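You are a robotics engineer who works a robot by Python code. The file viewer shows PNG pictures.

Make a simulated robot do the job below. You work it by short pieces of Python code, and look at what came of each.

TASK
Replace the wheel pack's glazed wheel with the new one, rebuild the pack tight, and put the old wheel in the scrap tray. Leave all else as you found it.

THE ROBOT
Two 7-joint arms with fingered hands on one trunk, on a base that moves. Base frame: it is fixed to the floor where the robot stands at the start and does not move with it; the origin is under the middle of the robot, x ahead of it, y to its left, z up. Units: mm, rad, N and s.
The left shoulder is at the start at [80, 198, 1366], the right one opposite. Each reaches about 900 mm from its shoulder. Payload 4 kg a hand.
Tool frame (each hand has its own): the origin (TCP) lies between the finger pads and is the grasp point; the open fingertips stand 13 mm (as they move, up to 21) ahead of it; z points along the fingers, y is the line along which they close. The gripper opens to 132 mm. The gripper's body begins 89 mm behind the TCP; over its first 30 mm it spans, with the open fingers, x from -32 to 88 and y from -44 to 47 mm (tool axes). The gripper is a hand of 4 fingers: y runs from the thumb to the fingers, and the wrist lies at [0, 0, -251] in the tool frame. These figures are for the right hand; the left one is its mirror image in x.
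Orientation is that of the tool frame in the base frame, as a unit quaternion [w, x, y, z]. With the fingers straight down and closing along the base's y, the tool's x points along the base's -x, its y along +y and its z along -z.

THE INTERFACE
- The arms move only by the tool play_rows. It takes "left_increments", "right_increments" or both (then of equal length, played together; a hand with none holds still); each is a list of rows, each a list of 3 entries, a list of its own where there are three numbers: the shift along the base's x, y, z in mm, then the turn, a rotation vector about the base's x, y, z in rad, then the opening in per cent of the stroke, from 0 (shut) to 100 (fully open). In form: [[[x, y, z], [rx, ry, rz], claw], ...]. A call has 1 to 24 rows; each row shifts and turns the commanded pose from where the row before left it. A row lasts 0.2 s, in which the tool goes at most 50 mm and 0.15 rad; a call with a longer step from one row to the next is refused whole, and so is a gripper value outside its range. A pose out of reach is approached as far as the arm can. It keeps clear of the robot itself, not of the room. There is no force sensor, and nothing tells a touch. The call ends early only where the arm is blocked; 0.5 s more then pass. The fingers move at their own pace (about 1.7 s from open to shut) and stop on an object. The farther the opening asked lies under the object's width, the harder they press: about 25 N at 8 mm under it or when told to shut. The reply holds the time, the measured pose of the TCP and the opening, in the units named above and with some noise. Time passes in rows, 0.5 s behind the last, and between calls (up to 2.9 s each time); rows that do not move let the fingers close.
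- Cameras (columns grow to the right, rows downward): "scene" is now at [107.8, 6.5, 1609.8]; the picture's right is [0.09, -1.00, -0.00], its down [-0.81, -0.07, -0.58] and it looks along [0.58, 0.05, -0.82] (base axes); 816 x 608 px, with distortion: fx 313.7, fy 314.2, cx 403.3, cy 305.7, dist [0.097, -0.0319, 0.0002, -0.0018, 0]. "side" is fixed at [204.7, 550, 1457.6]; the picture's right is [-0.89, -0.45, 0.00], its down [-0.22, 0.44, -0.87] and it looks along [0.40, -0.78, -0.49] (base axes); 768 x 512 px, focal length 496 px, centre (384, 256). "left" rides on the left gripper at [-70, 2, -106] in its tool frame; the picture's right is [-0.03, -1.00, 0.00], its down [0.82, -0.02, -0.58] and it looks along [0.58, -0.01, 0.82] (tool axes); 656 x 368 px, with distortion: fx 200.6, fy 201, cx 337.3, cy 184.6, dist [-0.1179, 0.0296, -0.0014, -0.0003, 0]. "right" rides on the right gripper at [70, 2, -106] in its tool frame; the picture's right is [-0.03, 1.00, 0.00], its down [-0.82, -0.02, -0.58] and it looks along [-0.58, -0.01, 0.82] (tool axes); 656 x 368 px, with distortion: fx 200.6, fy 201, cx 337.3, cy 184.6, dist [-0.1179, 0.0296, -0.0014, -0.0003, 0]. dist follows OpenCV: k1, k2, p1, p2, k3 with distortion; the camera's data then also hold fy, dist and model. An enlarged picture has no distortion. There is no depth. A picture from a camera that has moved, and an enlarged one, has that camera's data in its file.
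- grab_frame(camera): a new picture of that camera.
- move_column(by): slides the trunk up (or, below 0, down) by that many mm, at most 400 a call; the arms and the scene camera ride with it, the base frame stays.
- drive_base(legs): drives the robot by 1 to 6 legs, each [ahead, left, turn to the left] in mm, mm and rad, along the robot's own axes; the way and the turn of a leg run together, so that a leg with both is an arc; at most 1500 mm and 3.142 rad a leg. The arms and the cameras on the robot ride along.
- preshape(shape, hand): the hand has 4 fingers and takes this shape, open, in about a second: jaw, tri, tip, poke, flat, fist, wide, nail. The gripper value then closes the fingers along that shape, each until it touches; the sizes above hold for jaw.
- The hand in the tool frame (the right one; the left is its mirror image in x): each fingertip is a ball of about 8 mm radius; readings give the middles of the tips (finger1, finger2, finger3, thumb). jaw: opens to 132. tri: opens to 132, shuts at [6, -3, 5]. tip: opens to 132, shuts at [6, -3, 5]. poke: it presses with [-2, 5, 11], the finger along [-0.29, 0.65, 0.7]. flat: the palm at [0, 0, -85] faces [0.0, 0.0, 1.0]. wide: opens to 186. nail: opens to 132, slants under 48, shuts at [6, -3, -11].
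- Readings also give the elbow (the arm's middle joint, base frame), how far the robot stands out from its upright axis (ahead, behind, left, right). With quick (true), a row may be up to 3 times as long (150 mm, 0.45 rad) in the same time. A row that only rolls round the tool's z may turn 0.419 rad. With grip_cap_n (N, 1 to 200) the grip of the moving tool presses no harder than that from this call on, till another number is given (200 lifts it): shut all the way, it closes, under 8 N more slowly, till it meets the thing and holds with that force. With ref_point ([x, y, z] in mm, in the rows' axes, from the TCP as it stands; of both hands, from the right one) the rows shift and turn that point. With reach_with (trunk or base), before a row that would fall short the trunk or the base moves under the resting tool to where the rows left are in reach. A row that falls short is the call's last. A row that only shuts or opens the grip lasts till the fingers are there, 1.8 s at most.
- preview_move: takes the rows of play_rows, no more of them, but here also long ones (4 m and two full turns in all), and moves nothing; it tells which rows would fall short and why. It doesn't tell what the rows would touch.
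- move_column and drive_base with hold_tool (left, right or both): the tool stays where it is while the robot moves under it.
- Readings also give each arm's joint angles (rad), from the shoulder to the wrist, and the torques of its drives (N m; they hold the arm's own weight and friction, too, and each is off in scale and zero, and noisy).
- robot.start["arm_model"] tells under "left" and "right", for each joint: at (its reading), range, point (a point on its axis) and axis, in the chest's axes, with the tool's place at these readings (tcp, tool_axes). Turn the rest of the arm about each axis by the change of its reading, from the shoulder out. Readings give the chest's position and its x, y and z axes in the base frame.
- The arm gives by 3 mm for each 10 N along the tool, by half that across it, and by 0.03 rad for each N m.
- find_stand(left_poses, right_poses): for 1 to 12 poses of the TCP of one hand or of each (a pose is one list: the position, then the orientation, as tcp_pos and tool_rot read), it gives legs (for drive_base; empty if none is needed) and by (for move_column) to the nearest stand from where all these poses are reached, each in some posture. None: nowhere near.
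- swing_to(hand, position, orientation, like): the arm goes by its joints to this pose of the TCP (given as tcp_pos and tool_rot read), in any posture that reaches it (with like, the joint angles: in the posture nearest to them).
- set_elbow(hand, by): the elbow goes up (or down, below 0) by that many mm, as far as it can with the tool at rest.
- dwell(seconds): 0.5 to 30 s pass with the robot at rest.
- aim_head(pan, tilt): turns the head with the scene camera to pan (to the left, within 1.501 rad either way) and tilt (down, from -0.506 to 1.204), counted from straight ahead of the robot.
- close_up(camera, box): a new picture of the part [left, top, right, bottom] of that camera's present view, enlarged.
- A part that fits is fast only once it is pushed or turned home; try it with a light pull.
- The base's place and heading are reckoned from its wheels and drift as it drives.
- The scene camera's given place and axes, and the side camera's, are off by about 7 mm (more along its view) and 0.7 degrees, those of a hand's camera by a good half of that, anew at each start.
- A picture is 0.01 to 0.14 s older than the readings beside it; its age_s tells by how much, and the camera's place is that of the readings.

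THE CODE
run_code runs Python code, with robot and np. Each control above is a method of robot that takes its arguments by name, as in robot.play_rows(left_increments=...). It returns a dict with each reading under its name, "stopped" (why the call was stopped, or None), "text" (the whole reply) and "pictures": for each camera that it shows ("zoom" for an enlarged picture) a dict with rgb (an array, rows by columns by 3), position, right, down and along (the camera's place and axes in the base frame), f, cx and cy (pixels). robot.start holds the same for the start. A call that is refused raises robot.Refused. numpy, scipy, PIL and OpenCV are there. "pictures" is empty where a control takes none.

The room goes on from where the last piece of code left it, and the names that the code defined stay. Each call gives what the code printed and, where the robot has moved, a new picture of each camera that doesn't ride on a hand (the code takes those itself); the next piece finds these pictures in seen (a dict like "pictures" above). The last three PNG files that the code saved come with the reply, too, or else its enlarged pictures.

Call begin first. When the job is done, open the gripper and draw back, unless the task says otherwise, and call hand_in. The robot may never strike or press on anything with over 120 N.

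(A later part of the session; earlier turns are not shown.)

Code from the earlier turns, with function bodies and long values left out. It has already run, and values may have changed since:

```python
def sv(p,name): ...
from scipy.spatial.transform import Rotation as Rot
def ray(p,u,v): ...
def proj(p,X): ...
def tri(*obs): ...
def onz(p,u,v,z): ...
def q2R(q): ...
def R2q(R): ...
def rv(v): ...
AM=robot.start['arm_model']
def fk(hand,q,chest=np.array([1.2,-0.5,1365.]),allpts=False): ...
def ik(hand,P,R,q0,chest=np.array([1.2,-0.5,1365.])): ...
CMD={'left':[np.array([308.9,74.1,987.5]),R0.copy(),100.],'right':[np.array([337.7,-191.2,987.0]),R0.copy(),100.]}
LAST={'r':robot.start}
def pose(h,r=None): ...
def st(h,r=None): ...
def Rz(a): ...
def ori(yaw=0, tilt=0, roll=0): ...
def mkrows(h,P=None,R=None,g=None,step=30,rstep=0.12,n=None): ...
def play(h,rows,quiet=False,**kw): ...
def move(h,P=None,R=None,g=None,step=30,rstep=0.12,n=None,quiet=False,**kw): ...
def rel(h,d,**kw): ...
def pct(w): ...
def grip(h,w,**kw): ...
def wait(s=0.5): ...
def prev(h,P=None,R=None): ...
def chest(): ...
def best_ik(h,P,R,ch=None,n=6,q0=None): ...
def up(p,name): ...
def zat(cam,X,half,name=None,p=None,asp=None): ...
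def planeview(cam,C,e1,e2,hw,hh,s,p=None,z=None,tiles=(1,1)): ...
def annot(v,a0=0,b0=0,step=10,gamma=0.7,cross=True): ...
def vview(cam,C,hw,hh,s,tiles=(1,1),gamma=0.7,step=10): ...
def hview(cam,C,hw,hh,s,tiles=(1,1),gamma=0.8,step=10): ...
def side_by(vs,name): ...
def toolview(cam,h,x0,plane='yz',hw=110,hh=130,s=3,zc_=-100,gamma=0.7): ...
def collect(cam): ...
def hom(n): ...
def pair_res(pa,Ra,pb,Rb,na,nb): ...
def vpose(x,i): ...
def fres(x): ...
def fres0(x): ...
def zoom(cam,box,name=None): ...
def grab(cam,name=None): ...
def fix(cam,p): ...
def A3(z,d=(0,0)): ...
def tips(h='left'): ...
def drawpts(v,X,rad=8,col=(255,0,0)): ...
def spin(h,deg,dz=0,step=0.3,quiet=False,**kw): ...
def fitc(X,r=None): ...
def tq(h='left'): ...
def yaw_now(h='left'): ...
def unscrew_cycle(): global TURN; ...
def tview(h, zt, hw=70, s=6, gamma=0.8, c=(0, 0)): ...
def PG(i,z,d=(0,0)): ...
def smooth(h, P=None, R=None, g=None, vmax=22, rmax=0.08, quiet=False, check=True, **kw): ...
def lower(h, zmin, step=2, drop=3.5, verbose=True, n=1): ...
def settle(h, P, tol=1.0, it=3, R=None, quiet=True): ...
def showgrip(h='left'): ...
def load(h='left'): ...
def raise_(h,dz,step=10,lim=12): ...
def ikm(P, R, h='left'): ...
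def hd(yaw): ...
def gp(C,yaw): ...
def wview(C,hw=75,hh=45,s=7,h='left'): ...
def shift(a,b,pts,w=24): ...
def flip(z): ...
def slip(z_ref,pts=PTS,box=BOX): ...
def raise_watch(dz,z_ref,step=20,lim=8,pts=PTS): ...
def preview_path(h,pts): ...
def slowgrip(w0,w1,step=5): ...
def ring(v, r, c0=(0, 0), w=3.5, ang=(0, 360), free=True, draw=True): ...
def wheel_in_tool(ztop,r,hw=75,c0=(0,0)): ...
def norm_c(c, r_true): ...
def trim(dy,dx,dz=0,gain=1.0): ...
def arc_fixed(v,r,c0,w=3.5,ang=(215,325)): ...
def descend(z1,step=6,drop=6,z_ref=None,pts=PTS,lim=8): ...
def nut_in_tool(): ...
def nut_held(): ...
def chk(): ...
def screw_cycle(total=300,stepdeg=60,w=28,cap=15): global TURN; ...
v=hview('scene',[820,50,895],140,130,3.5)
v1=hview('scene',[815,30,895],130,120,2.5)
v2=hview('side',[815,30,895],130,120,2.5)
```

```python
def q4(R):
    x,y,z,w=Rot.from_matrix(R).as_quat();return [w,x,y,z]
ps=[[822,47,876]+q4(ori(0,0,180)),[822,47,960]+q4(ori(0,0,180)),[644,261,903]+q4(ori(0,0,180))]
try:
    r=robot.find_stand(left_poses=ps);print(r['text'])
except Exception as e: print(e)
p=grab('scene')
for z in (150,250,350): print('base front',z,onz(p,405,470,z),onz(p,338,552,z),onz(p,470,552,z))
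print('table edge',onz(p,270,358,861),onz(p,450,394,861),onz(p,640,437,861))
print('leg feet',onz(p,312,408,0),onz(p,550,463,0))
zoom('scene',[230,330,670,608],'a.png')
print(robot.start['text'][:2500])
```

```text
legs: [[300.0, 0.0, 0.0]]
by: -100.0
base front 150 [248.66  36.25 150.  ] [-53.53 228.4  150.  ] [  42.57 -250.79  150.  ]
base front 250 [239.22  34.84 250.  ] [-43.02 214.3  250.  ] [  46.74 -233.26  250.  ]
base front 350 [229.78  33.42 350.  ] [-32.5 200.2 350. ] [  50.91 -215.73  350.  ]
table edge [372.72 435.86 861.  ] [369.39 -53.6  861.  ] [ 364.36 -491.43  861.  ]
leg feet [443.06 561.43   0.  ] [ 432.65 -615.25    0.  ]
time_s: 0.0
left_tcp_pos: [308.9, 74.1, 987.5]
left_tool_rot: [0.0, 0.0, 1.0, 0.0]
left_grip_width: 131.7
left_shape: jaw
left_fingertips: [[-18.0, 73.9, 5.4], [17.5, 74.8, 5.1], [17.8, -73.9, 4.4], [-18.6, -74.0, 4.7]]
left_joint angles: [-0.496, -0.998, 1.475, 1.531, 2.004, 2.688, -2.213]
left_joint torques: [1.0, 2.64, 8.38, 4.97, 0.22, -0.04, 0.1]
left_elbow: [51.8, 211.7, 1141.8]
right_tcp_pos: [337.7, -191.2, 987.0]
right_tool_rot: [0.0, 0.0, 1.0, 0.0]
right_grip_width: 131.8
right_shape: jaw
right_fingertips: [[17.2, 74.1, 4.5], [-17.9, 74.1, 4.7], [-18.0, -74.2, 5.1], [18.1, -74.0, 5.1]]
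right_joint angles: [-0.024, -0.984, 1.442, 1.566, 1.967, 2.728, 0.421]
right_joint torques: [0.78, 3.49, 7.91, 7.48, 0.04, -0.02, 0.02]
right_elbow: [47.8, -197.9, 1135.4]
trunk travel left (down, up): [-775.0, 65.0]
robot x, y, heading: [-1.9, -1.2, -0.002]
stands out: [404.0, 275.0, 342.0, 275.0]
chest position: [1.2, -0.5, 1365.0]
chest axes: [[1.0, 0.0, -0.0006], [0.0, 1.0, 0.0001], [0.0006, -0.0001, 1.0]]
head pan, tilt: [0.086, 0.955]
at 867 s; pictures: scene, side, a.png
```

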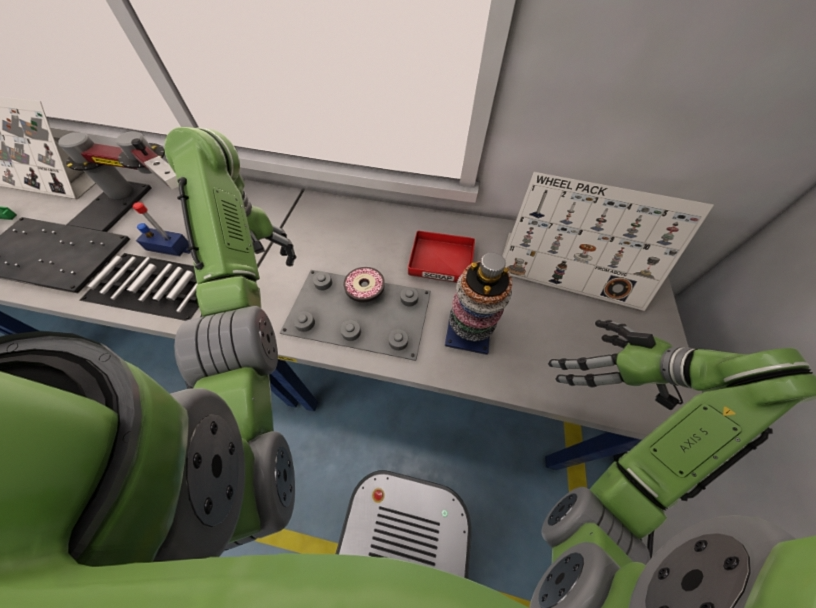

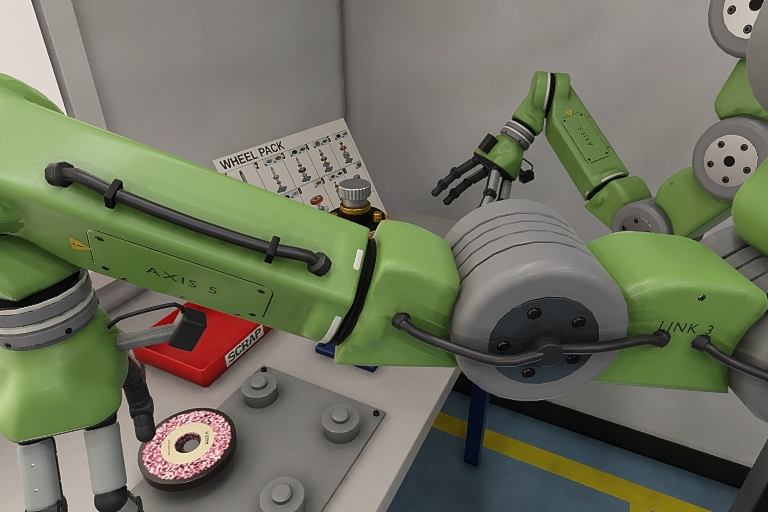

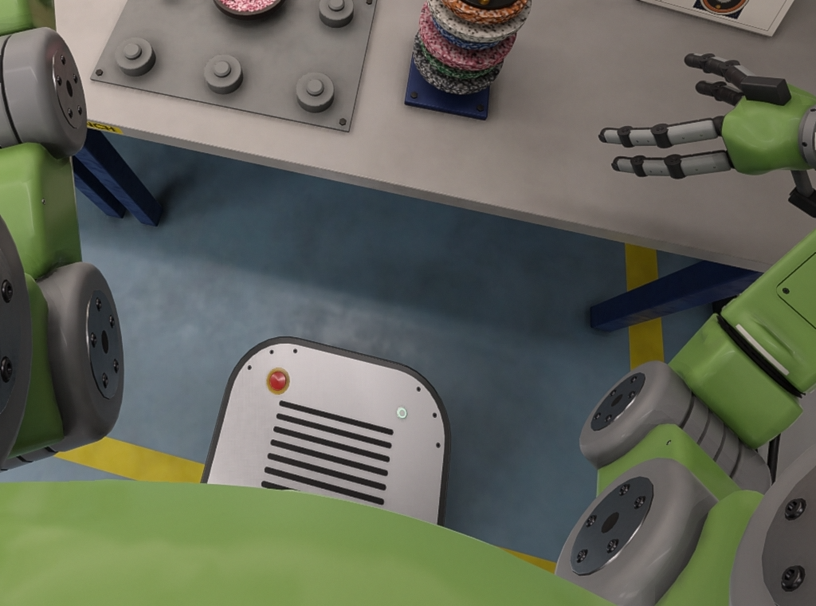

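```python
for d in (150,180,210,240):
    for low in (0,60,120):
        for yaw in (0,):
            P=np.array([822-d,47,876+low])
            t=prev('left',P,ori(yaw,0,180)).split('\n')[0]
            q,e=ikm(P,ori(yaw,0,180))
            print(d,low,yaw,t[:110],np.round(q,2),round(e,1))
print(AM['left']['range'])
```

```text
150 0 0 left hand would fall short: row 10 (row 10: the arm is stretched; short by 49.0 mm and 0.087 rad; the last pos [-0.25  1.11 -0.21  0.33  2.75  1.39  1.42] 24.6
150 60 0 left hand would fall short: row 10 (row 10: the arm is stretched; short by 16.0 mm and 0.035 rad; the last pos [-0.25  1.2  -0.21  0.33  2.68  1.55  1.36] 5.2
150 120 0 every row is in reach [-0.25  0.98  0.08  0.53  2.52  1.93  1.2 ] 0.0
180 0 0 left hand would fall short: row 10 (row 10: the arm is stretched; short by 13.0 mm and 0.017 rad; the last pos [-0.26  1.1  -0.21  0.33  2.73  1.43  1.42] 3.8
180 60 0 every row is in reach [-0.26  0.85 -0.    0.71  2.54  1.89  1.23] 0.0
180 120 0 every row is in reach [-0.26  0.67  0.54  0.43  2.48  2.    1.17] 0.0
210 0 0 every row is in reach [-0.28  0.78 -0.09  0.77  2.6   1.76  1.3 ] 0.0
210 60 0 every row is in reach [-0.28  0.54  0.43  0.63  2.51  1.95  1.21] 0.0
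210 120 0 every row is in reach [-0.28  0.45  0.77  0.46  2.44  2.07  1.15] 0.0
240 0 0 every row is in reach [-0.29  0.55  0.09  0.91  2.54  1.89  1.26] 0.0
240 60 0 every row is in reach [-0.29  0.32  0.7   0.59  2.49  1.98  1.21] 0.0
240 120 0 every row is in reach [-0.29  0.28  0.92  0.53  2.4   2.14  1.12] 0.0
[[-1.8675, 1.8675], [-1.15192, 2.16421], [-0.45379, 1.65806], [0.03491, 2.56563], [-2.86234, 2.86234], [-2.86234, 2.86234], [-3.00197, 3.00197]]
at 867 s; pictures: scene, side
```

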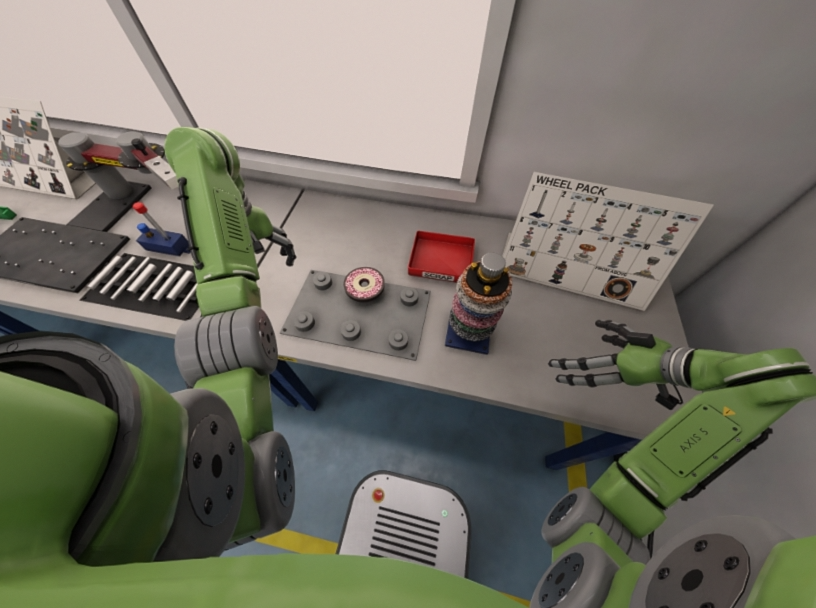

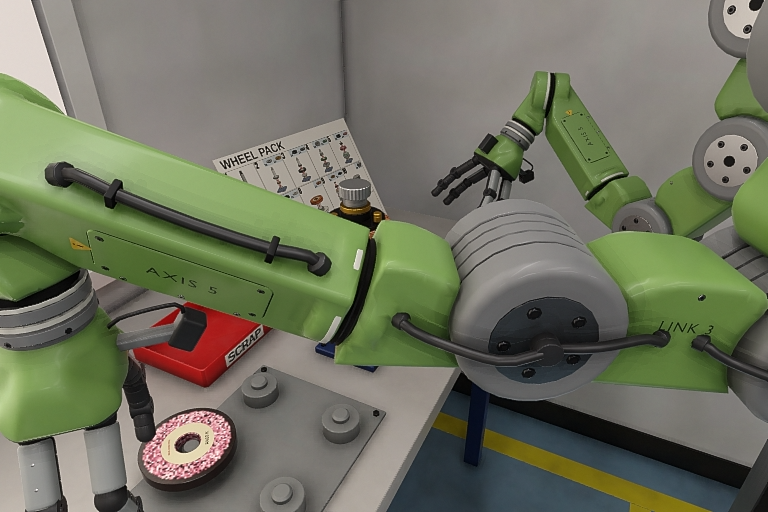

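```python
print(prev('right',[310,-300,1110],CMD['right'][1]).split('\n')[0])
smooth('right',[310,-300,1110],vmax=30)
smooth('left',[440,340,1140],ori(0,0,180),vmax=30)
print(LAST['r']['right_elbow'],LAST['r']['left_elbow'],LAST['r']['stands out'])
b0=np.array(LAST['r']['robot x, y, heading']);P0={h:pose(h)[0] for h in ('left','right')}
r=robot.drive_base(legs=[[200,0,0]]);LAST['r']=r;print(r['text'])
```

```text
right hand would fall short: row 3, 4 (row 3: the arm would meet the robot's body; short by 11.0 mm and 0.0 rad; no clear posture reaches the last pose from here; it does with the base -71.0 mm ahead and 71.0 to the left; it does with the tool turned by [-0.122, -0.157, -0.175] rad about the base axes; with reach_with the robot looks for a place from which the rows are in reach)
Traceback (most recent call last):
  File "code98", line 3, in <module>
    smooth('right',[310,-300,1110],vmax=30)
    ~~~~~~^^^^^^^^^^^^^^^^^^^^^^^^^^^^^^^^^
  File "code35", line 13, in smooth
    if not t.startswith('every'): raise RuntimeError(t)
                                  ^^^^^^^^^^^^^^^^^^^^^
RuntimeError: right hand would fall short: row 6, 7, 8 (row 6: the arm would meet the robot's body; short by 23.0 mm and 0.0 rad; no clear posture reaches the last pose from here; it does with the base -71.0 mm ahead and 71.0 to the left; it does with the tool turned by [-0.122, -0.157, -0.175] rad about the base axes; with reach_with the robot looks for a place from which the rows are in reach)
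right fingertips at the last pose, as now bent (base frame): [[245.0, -261.0, 1095.0], [263.0, -240.0, 1118.0], [376.0, -335.0, 1118.0], [358.0, -356.0, 1094.0]]
at 867 s; pictures: scene, side
```

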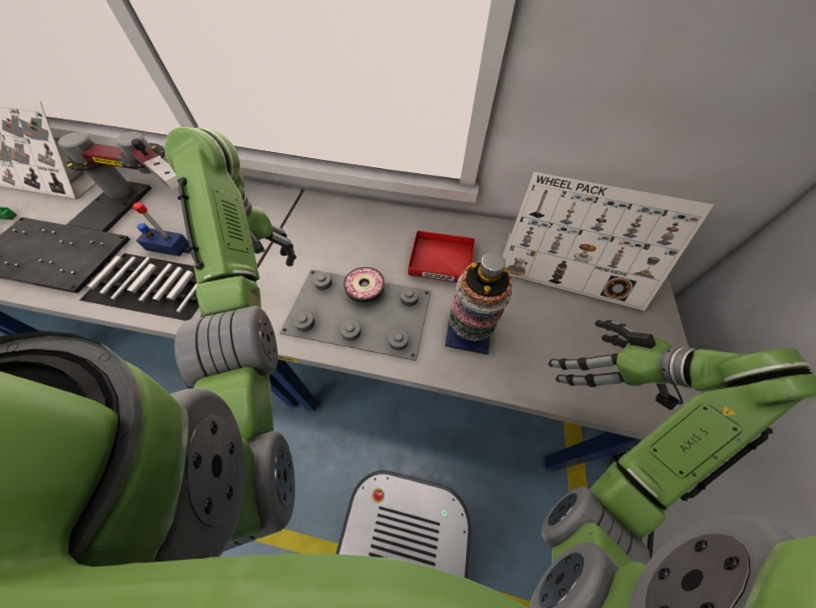

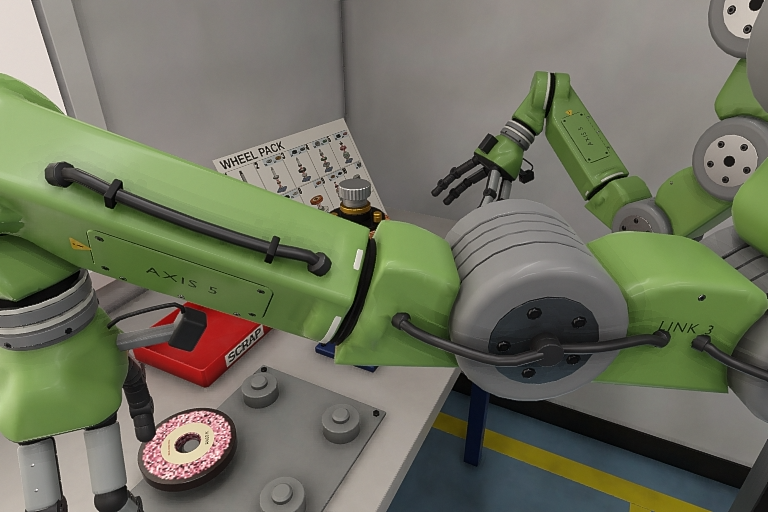

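```python
for P,R,n in [([337,-191,1047],ori(0,0,0),'start'),([320,-290,1050],ori(0,0,0),'a'),([300,-300,1040],ori(10,0,0),'b'),([280,-320,1030],ori(0,0,0),'c'),([320,-320,1060],ori(20,10,0),'d')]:
    print(n,prev('right',P,R).split('\n')[0][:200])
```

```text
start right hand would fall short: row 6, 7, 8 (row 6: the arm would meet the robot's body; short by 4.0 mm and 0.017 rad; another posture of the arm reaches the last pose; with reach_with the robot looks f
a right hand would fall short: row 7, 8 (row 7: the arm would meet the robot's body; short by 18.0 mm and 0.14 rad; no clear posture reaches the last pose from here; it does with the base -71.0 mm ahead
b right hand would fall short: row 6, 7 (row 6: the arm would meet the robot's body; short by 23.0 mm and 0.14 rad; no clear posture reaches the last pose from here; it does with the base -71.0 mm ahead
c right hand would fall short: row 6, 7, 8 (row 6: the arm would meet the robot's body; short by 9.0 mm and 0.052 rad; no clear posture reaches the last pose from here; it does with the base 71.0 mm ahe
d right hand would fall short: row 5 (row 5: the arm would meet the robot's body; short by 30.0 mm and 0.14 rad; no clear posture reaches the last pose from here; it does with the base 71.0 mm ahead and
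at 867 s; pictures: scene, side
```

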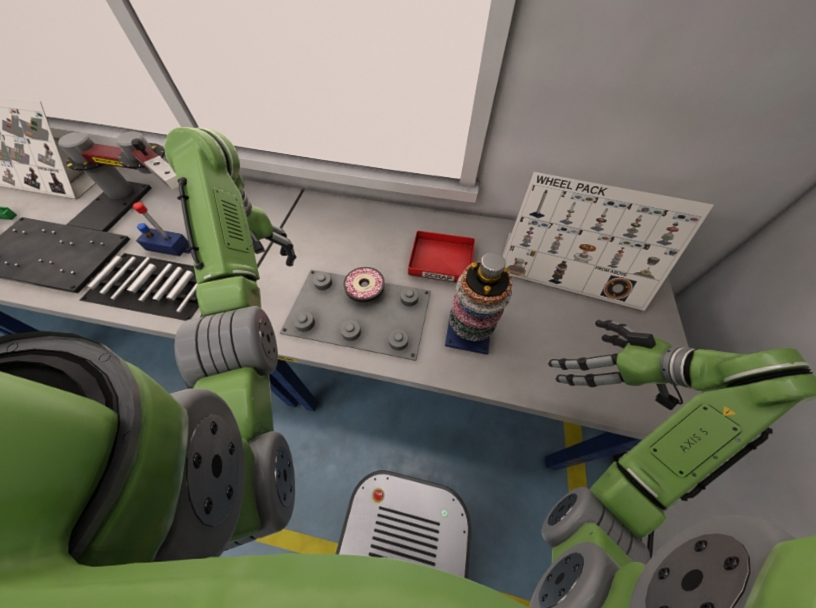

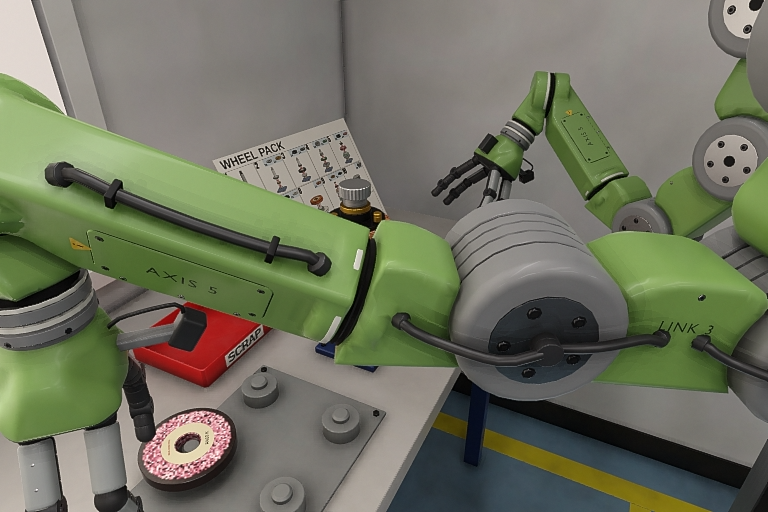

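```python
r=robot.set_elbow(hand='right',by=70);LAST['r']=r;print(r['right_elbow'],r['right_joint angles'],r['right_tcp_pos'],r['stopped'],r['stands out'])
for P,R,n in [([337,-191,1047],ori(0,0,0),'start'),([320,-290,1050],ori(0,0,0),'a'),([300,-300,1040],ori(10,0,0),'b'),([280,-320,1030],ori(0,0,0),'c'),([320,-320,1060],ori(20,10,0),'d'),([320,-380,1050],ori(0,0,0),'e'),([330,-300,1060],ori(50,40,0),'f')]:
    print(n,prev('right',P,R).split('\n')[0][:200])
```

```text
[136.3, -240.1, 1118.3] [0.648, -0.154, 0.527, 1.796, 2.829, 2.628, -0.642] [457.8, -279.8, 1068.6] None [571.0, 275.0, 491.0, 463.0]
start right hand would fall short: row 6, 7, 8 (row 6: the arm would meet the robot's body; short by 7.0 mm and 0.052 rad; another posture of the arm reaches the last pose; with reach_with the robot looks f
a right hand would fall short: row 7, 8 (row 7: the arm would meet the robot's body; short by 18.0 mm and 0.14 rad; no clear posture reaches the last pose from here; it does with the base -71.0 mm ahead
b right hand would fall short: row 6, 7 (row 6: the arm would meet the robot's body; short by 23.0 mm and 0.14 rad; no clear posture reaches the last pose from here; it does with the base -71.0 mm ahead
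c right hand would fall short: row 6, 7, 8 (row 6: the arm would meet the robot's body; short by 10.0 mm and 0.052 rad; no clear posture reaches the last pose from here; it does with the base 71.0 mm ah
d right hand would fall short: row 5 (row 5: the arm would meet the robot's body; short by 30.0 mm and 0.14 rad; no clear posture reaches the last pose from here; it does with the base 71.0 mm ahead and
e right hand would fall short: row 7, 8 (row 7: the arm would meet the robot's body; short by 10.0 mm and 0.052 rad; no clear posture reaches the last pose from here; it does with the base 71.0 mm ahead
f every row is in reach
at 868 s; pictures: scene, side
```

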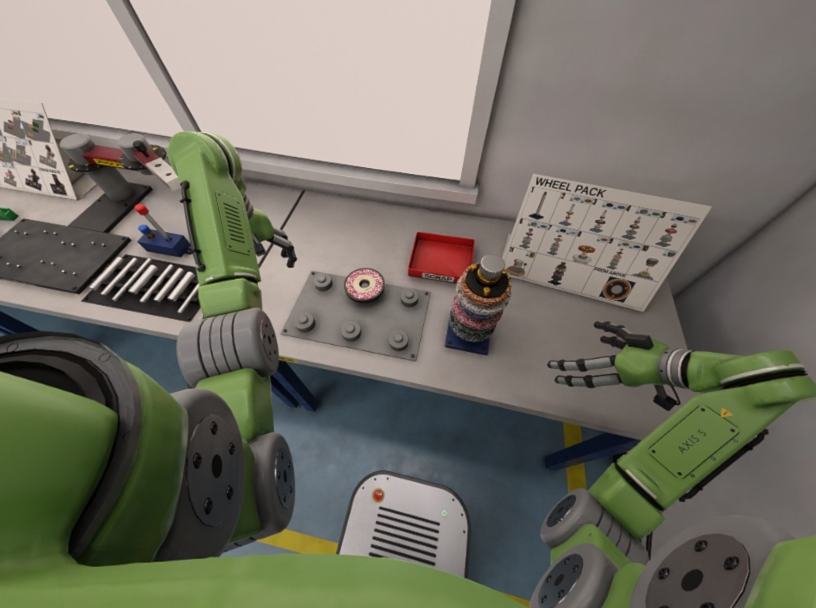

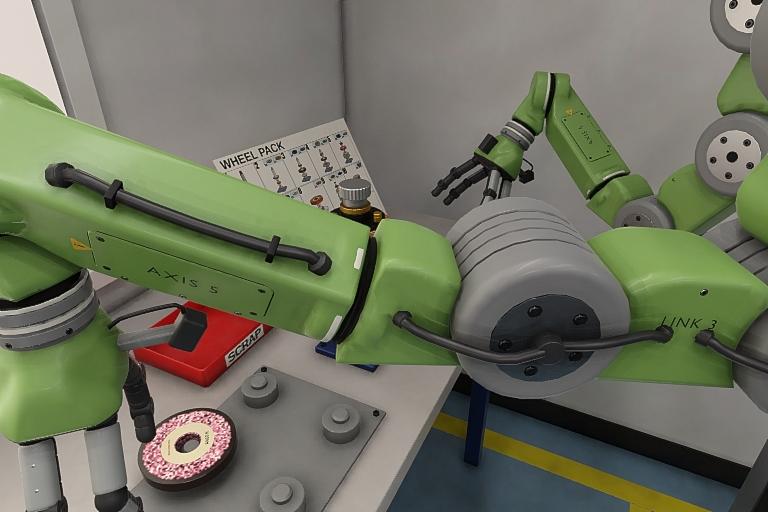

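```python
smooth('right',[330,-300,1060],ori(50,40,0),vmax=25)
smooth('left',[440,340,1140],ori(0,0,180),vmax=30)
print(LAST['r']['right_elbow'],LAST['r']['left_elbow'],LAST['r']['stands out'])
wait()
b0=np.array(LAST['r']['robot x, y, heading']);Pb={h:pose(h)[0] for h in ('left','right')}
r=robot.drive_base(legs=[[200,0,0]]);LAST['r']=r;print(r['text'])
```

```text
right t 870.3 P [ 329.3 -299.8 1059.8] dP [-0.7  0.2 -0.2] dR(mrad) [-2.  2. -5.] w 131.8 q [ 1.01 -0.8   1.17  1.6   2.6   2.88 -1.28] stop None
Traceback (most recent call last):
  File "code101", line 3, in <module>
    smooth('left',[440,340,1140],ori(0,0,180),vmax=30)
    ~~~~~~^^^^^^^^^^^^^^^^^^^^^^^^^^^^^^^^^^^^^^^^^^^^
  File "code35", line 13, in smooth
    if not t.startswith('every'): raise RuntimeError(t)
                                  ^^^^^^^^^^^^^^^^^^^^^
RuntimeError: left hand would fall short: row 10, 11, 12, 13 (row 10: joint 3, 6 at its end (1 is at the shoulder); short by 5.0 mm and 0.035 rad; no clear posture reaches the last pose from here; it does with the base -71.0 mm ahead and 71.0 to the left; it does with the tool turned by [0.262, 0.0, 0.0] rad about the base axes; with reach_with the robot looks for a place from which the rows are in reach)
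left fingertips at the last pose, as now bent (base frame): [[423.0, 297.0, 1130.0], [459.0, 297.0, 1130.0], [459.0, 383.0, 1130.0], [422.0, 383.0, 1130.0]]
at 870 s; pictures: scene, side
```

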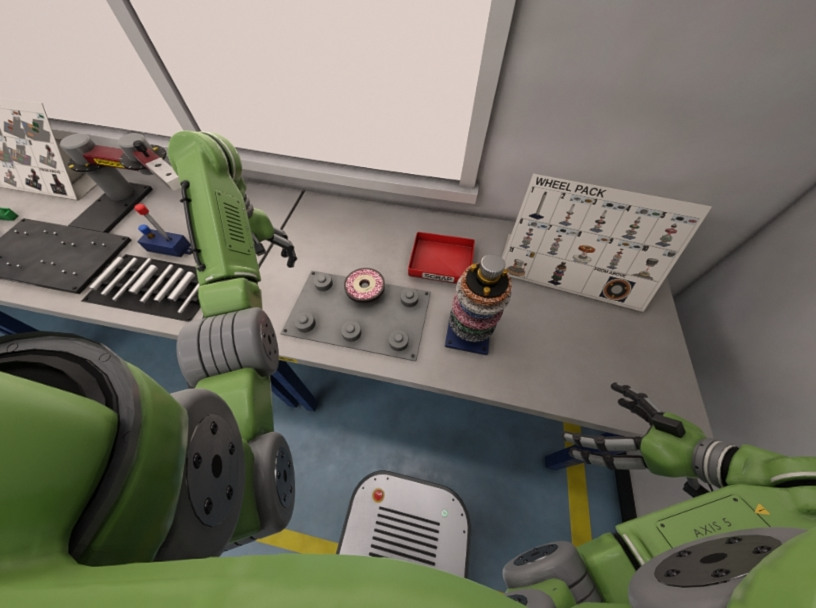

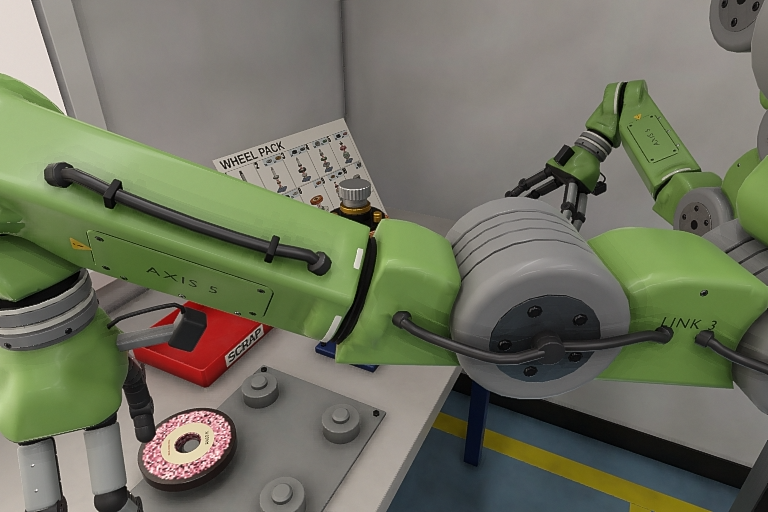

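```python
for P in ([480,290,1080],[444,261,983],[444,261,1040],[540,160,1040],[622,47,1040],[622,47,956]):
    print(P,prev('left',P,ori(0,0,180)).split('\n')[0][:150],np.round(ikm(np.array(P,float),ori(0,0,180))[0],2))
```

```text
[480, 290, 1080] every row is in reach [ 0.22 -0.31  1.48  0.84  2.02  2.67  0.22]
[444, 261, 983] every row is in reach [ 0.17 -0.49  1.28  1.06  2.28  2.33  0.54]
[444, 261, 1040] every row is in reach [ 0.17 -0.5   1.39  1.08  2.08  2.6   0.34]
[540, 160, 1040] every row is in reach [-0.09 -0.07  1.27  0.67  2.24  2.39  0.75]
[622, 47, 1040] every row is in reach [-0.27  0.52  0.78  0.44  2.38  2.17  1.09]
[622, 47, 956] every row is in reach [-0.27  0.59  0.43  0.58  2.5   1.96  1.21]
at 870 s; pictures: scene, side
```

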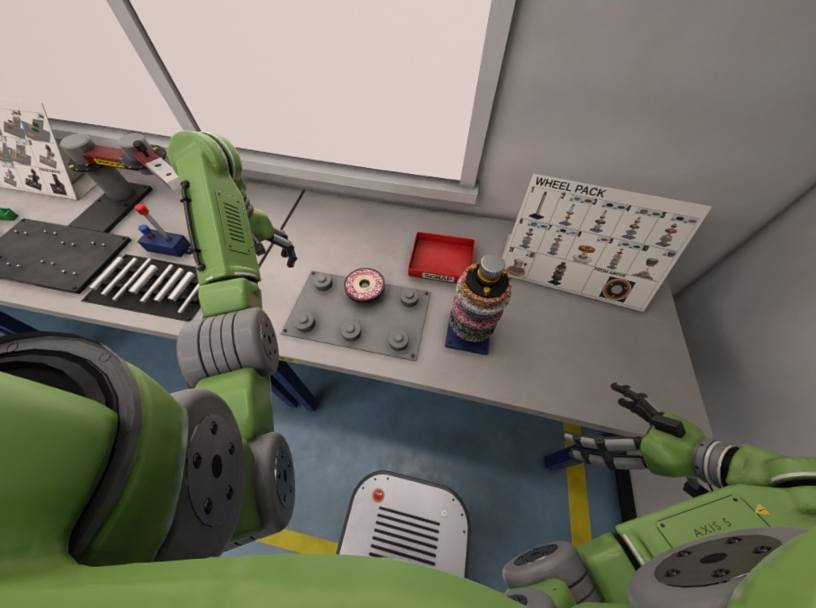

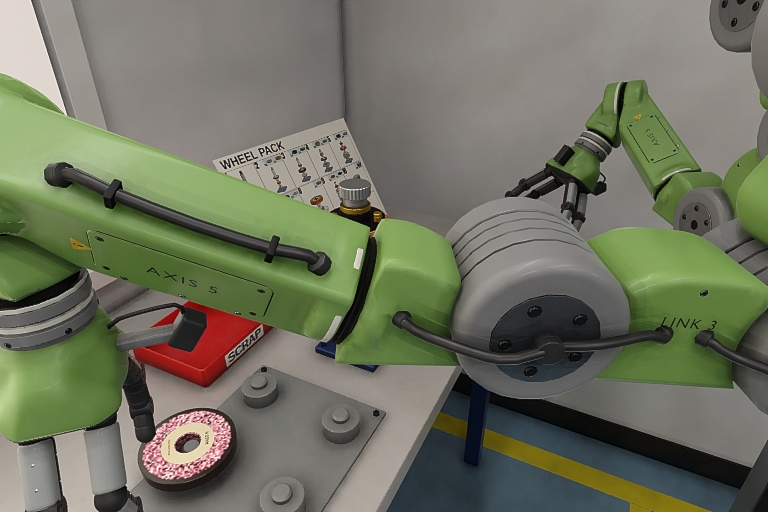

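```python
smooth('left',[480,290,1080],ori(0,0,180),g=100,vmax=30)
wait()
print(LAST['r']['right_elbow'],LAST['r']['left_elbow'],LAST['r']['stands out'])
b0=np.array(LAST['r']['robot x, y, heading']);Pb={h:pose(h)[0] for h in ('left','right')}
r=robot.drive_base(legs=[[200,0,0]]);LAST['r']=r;print(r['text'])
for h in ('left','right'): CMD[h][0]=CMD[h][0]+pose(h)[0]-Pb[h];print(h,CMD[h][0])
```

```text
left t 873.6 P [ 480.   291.3 1075.4] dP [ 0.   1.3 -4.6] dR(mrad) [-2.  0.  4.] w 131.0 q [ 0.23 -0.33  1.55  0.75  2.08  2.6   0.28] stop None
[67.1, -170.1, 1165.0] [191.9, 225.1, 1239.9] [537.0, 275.0, 375.0, 484.0]
time_s: 875.7
left_tcp_pos: [686.5, 291.0, 1074.1]
left_tool_rot: [0.0, 1.0, 0.002, -0.002]
left_grip_width: 131.0
left_shape: jaw
left_fingertips: [[-18.5, 74.1, 4.7], [18.1, 73.9, 5.3], [17.5, -73.4, 4.7], [-19.0, -73.6, 5.5]]
left_joint angles: [0.232, -0.346, 1.566, 0.757, 2.075, 2.604, 0.278]
left_joint torques: [1.55, 9.28, 10.7, 5.31, 0.12, 0.06, 0.05]
left_elbow: [390.6, 222.6, 1239.3]
right_tcp_pos: [534.5, -300.5, 1057.6]
right_tool_rot: [0.308, -0.396, 0.853, 0.145]
right_grip_width: 131.8
right_shape: jaw
right_fingertips: [[17.2, 74.1, 4.5], [-17.9, 74.1, 4.7], [-18.0, -74.2, 5.1], [18.1, -74.0, 5.1]]
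right_joint angles: [1.014, -0.841, 1.227, 1.58, 2.592, 2.885, -1.288]
right_joint torques: [1.25, 3.06, 7.76, 6.99, 0.57, 0.51, -0.05]
right_elbow: [266.2, -173.9, 1170.8]
trunk travel left (down, up): [-833.0, 7.0]
robot x, y, heading: [198.8, 1.5, -0.001]
stands out: [541.0, 275.0, 375.0, 484.0]
chest position: [211.4, 0.1, 1423.4]
chest axes: [[1.0, 0.0005, -0.0072], [-0.0005, 1.0, 0.0], [0.0072, 0.0, 1.0]]
head pan, tilt: [0.199, 1.002]
left [ 686.4  289.6 1078.8]
right [ 535.2 -300.3 1058.3]
at 876 s; pictures: scene, side
```

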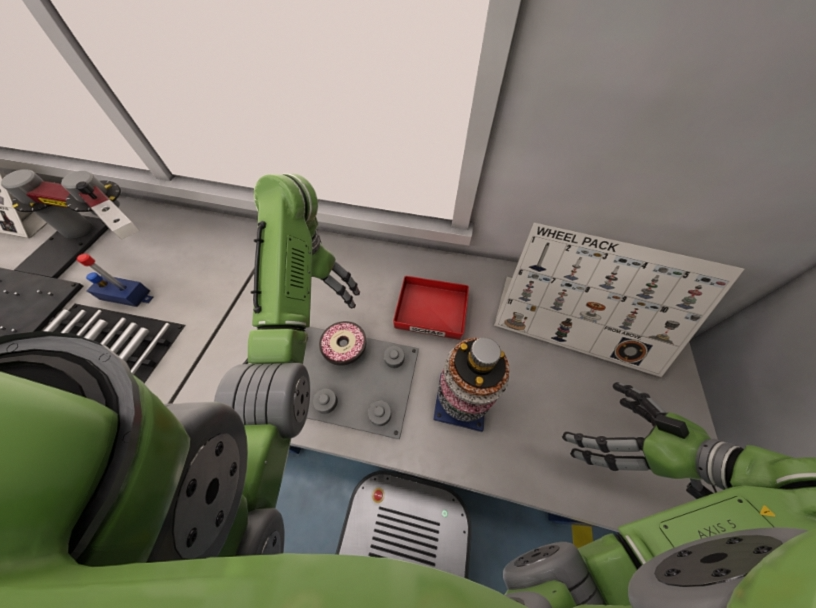

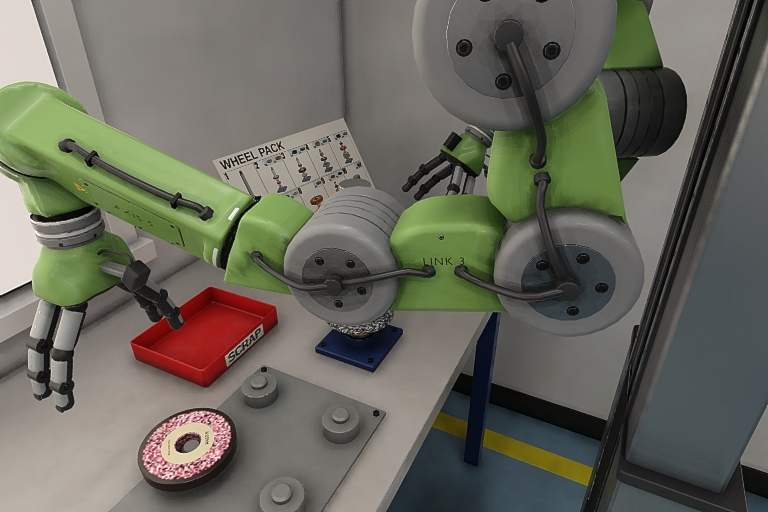

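```python
wait(1.0)
for h in ('left','right'): st(h)
Pb={h:pose(h)[0] for h in ('left','right')}
r=robot.move_column(by=-70);LAST['r']=r;wait(1.0)
for h in ('left','right'): print(pose(h)[0]-Pb[h])
CMD['left'][0]=np.array([680,290,1010.]);CMD['right'][0]=np.array([530,-300,990.])
for h in ('left','right'): st(h)
print(LAST['r']['chest position'],LAST['r']['chest axes'])
smooth('left',[644,261,965],vmax=20);wait();st('left')
v=hview('left',[644,261,906.5],85,85,5,tiles=(1,2))
print(ring(v,62.5,w=8), ring(v,34,w=8))
v['im'].save('a.png')
```

```text
left t 876.7 P [ 680.5  292.8 1075.8] dP [-5.9  3.2 -3. ] dR(mrad) [0. 0. 8.] w 131.0 q [ 0.23 -0.33  1.55  0.75  2.08  2.6   0.28] stop None
right t 876.7 P [ 529.5 -301.7 1060.4] dP [-5.7 -1.4  2.1] dR(mrad) [-0.  0. -3.] w 131.8 q [ 1.01 -0.83  1.22  1.58  2.6   2.88 -1.28] stop None
[  1.7  -0.3 -70.5]
[  1.3   1.4 -70.3]
left t 879.1 P [ 682.2  292.5 1005.3] dP [ 2.2  2.5 -4.7] dR(mrad) [0. 2. 6.] w 131.0 q [ 0.23 -0.32  1.53  0.77  2.07  2.61  0.27] stop None
right t 879.1 P [ 530.8 -300.3  990.1] dP [ 0.8 -0.3  0.1] dR(mrad) [-0.  0. -3.] w 131.8 q [ 1.   -0.81  1.19  1.59  2.6   2.88 -1.27] stop None
[204.3, -0.2, 1356.4] [[1.0, 0.0004, -0.0013], [-0.0004, 1.0, 0.0], [0.0013, 0.0, 1.0]]
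left t 880.5 P [646.3 262.3 961. ] dP [ 2.3  1.3 -4. ] dR(mrad) [0. 2. 6.] w 131.0 q [ 0.18 -0.53  1.44  1.02  2.14  2.52  0.4 ] stop None
left t 881.0 P [646.2 262.4 961. ] dP [ 2.2  1.4 -4. ] dR(mrad) [0. 2. 8.] w 131.0 q [ 0.18 -0.53  1.44  1.02  2.14  2.52  0.4 ] stop None
[ -0.2    4.08  62.39 143.  ] [ -0.19   4.58  34.22 145.  ]
at 881 s; pictures: scene, side, a.png
```

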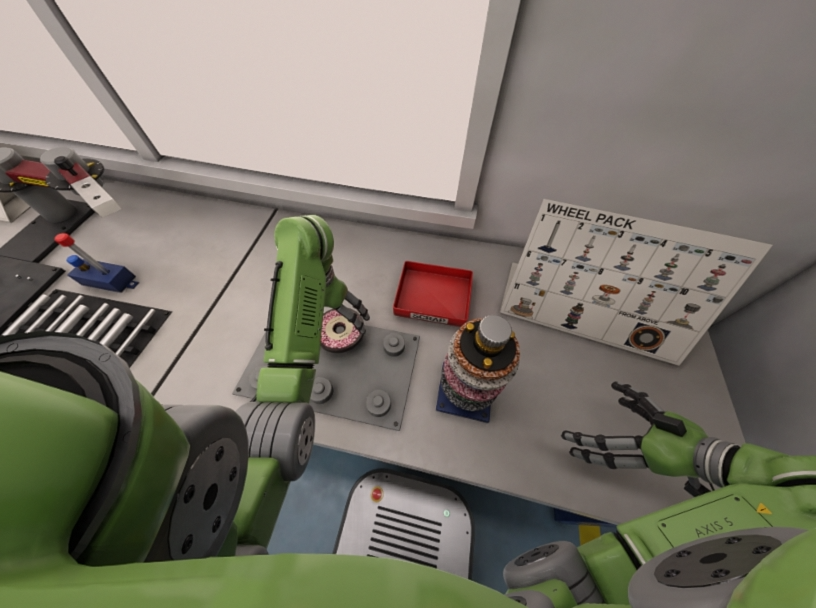

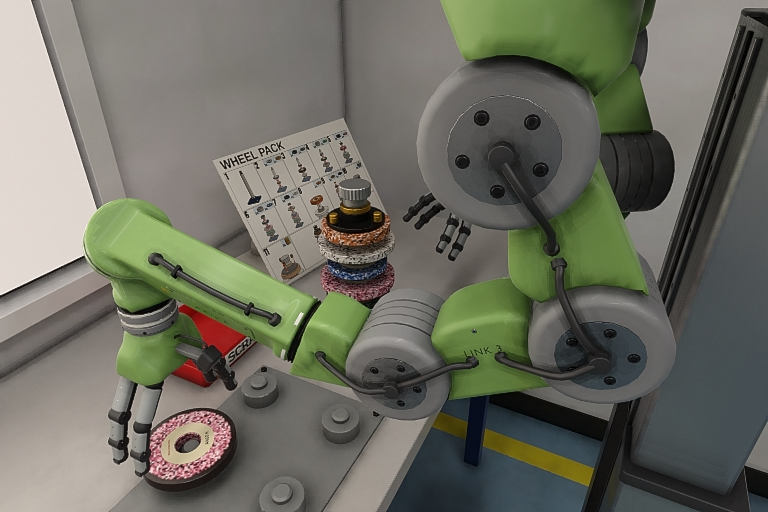

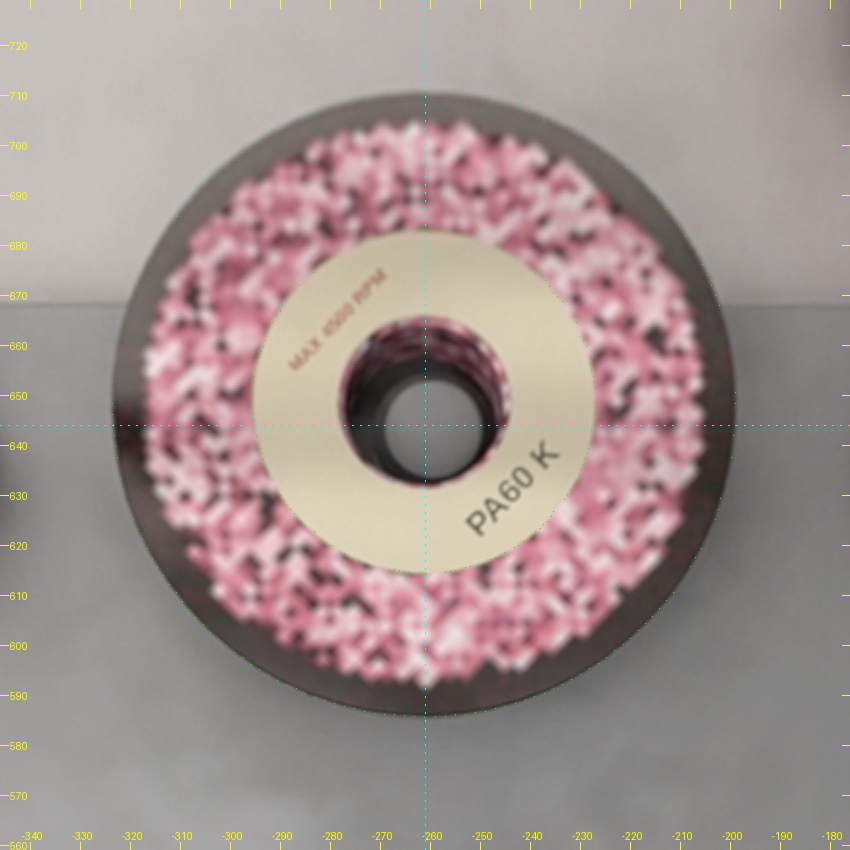

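```python
W5=np.array([648.2,261.2])
smooth('left',[740,150,975],vmax=22);print(LAST['r']['left_elbow'])
smooth('left',[815,70,975],vmax=18);print(LAST['r']['left_elbow'])
wait();st('left')
v=hview('left',[826,47,895],125,110,4,tiles=(2,2));v['im'].save('a.png')
pT1=grab('left','b.png')
```

```text
left t 883.5 P [742.9 151.3 970.9] dP [ 2.9  1.3 -4.1] dR(mrad) [0. 4. 4.] w 131.0 q [-0.1  -0.02  1.15  0.8   2.15  2.51  0.69] stop None
[446.7, 181.6, 1148.2]
left t 885.8 P [818.1  71.  971.4] dP [ 3.1  1.  -3.6] dR(mrad) [0. 4. 6.] w 131.0 q [-0.23  0.47  0.73  0.63  2.29  2.32  0.95] stop None
[521.1, 141.1, 1178.8]
left t 886.3 P [818.   70.7 971.5] dP [ 3.   0.7 -3.5] dR(mrad) [0. 2. 6.] w 131.0 q [-0.23  0.47  0.73  0.64  2.29  2.32  0.95] stop None
at 886 s; pictures: scene, side, a.png, b.png
```

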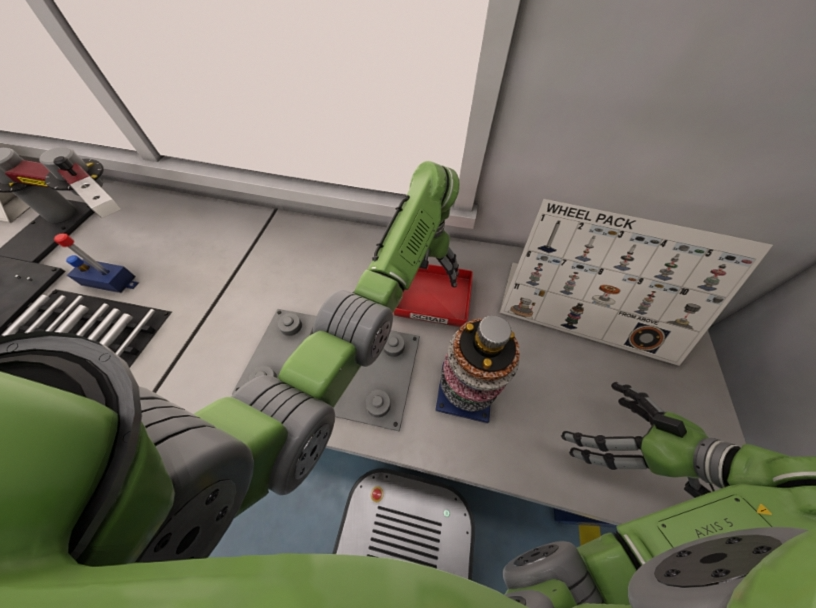

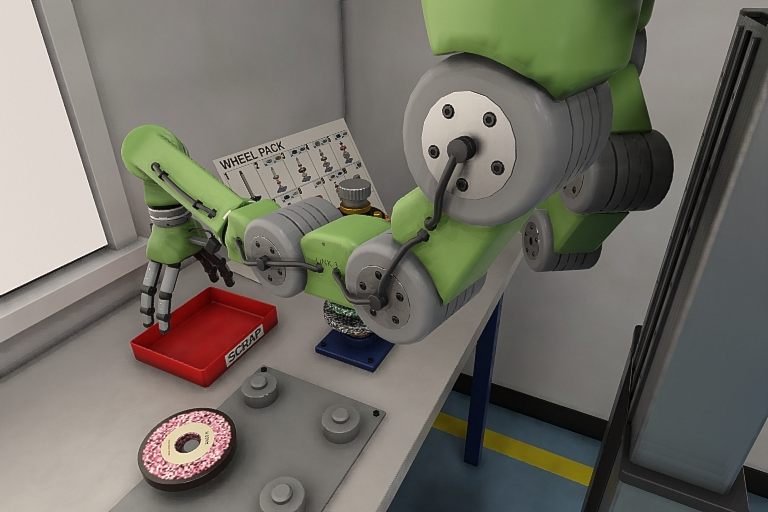

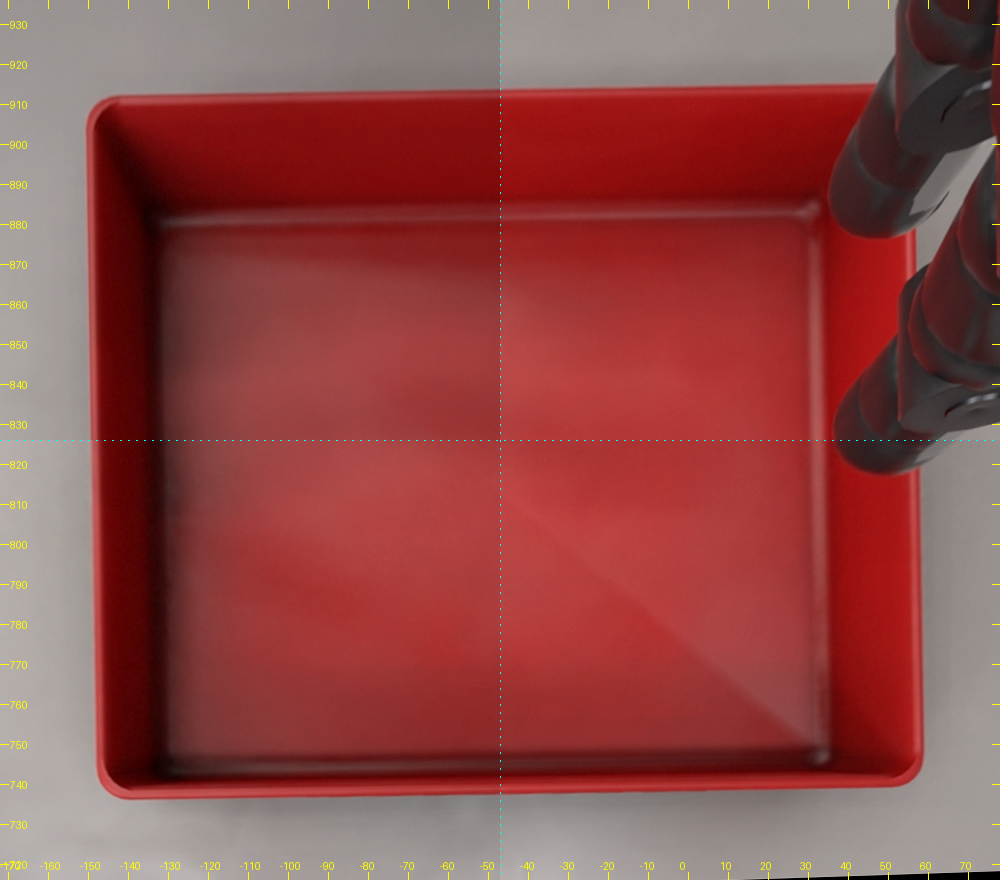

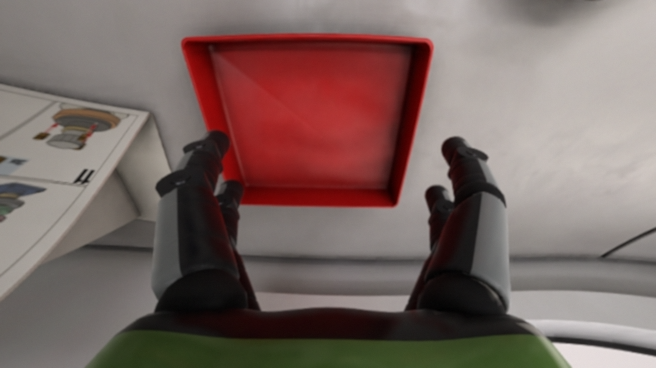

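```python
TC=np.array([824,45.5])
smooth('left',[740,150,970],vmax=22,quiet=True)
smooth('left',[W5[0]-2,W5[1]-1.3,935],vmax=22,g=100)
settle('left',[W5[0],W5[1],928],tol=0.8)
v=hview('left',[W5[0],W5[1],906.5],85,85,5,tiles=(1,2))
c=ring(v,62.5,w=4);print(c, ring(v,34,w=4))
v['im'].save('a.png')
print(tq(),load())
```

```text
left t 891.6 P [648.3 259.8 931. ] dP [ 2.1 -0.1 -4. ] dR(mrad) [0. 2. 4.] w 131.0 q [ 0.17 -0.45  1.25  1.1   2.2   2.44  0.46] stop None
left t 895.5 P [649.2 260.6 928.9] dP [ 3.21  0.35 -4.07] dR(mrad) [0. 2. 4.] w 131.0 q [ 0.17 -0.45  1.24  1.1   2.2   2.44  0.47] stop None
[  0.13  -1.07  62.72 180.  ] [  0.14  -0.55  34.44 158.  ]
[ 0.94  8.    9.66  5.13  0.24 -0.02  0.11] 22.79
at 895 s; pictures: scene, side, a.png
```

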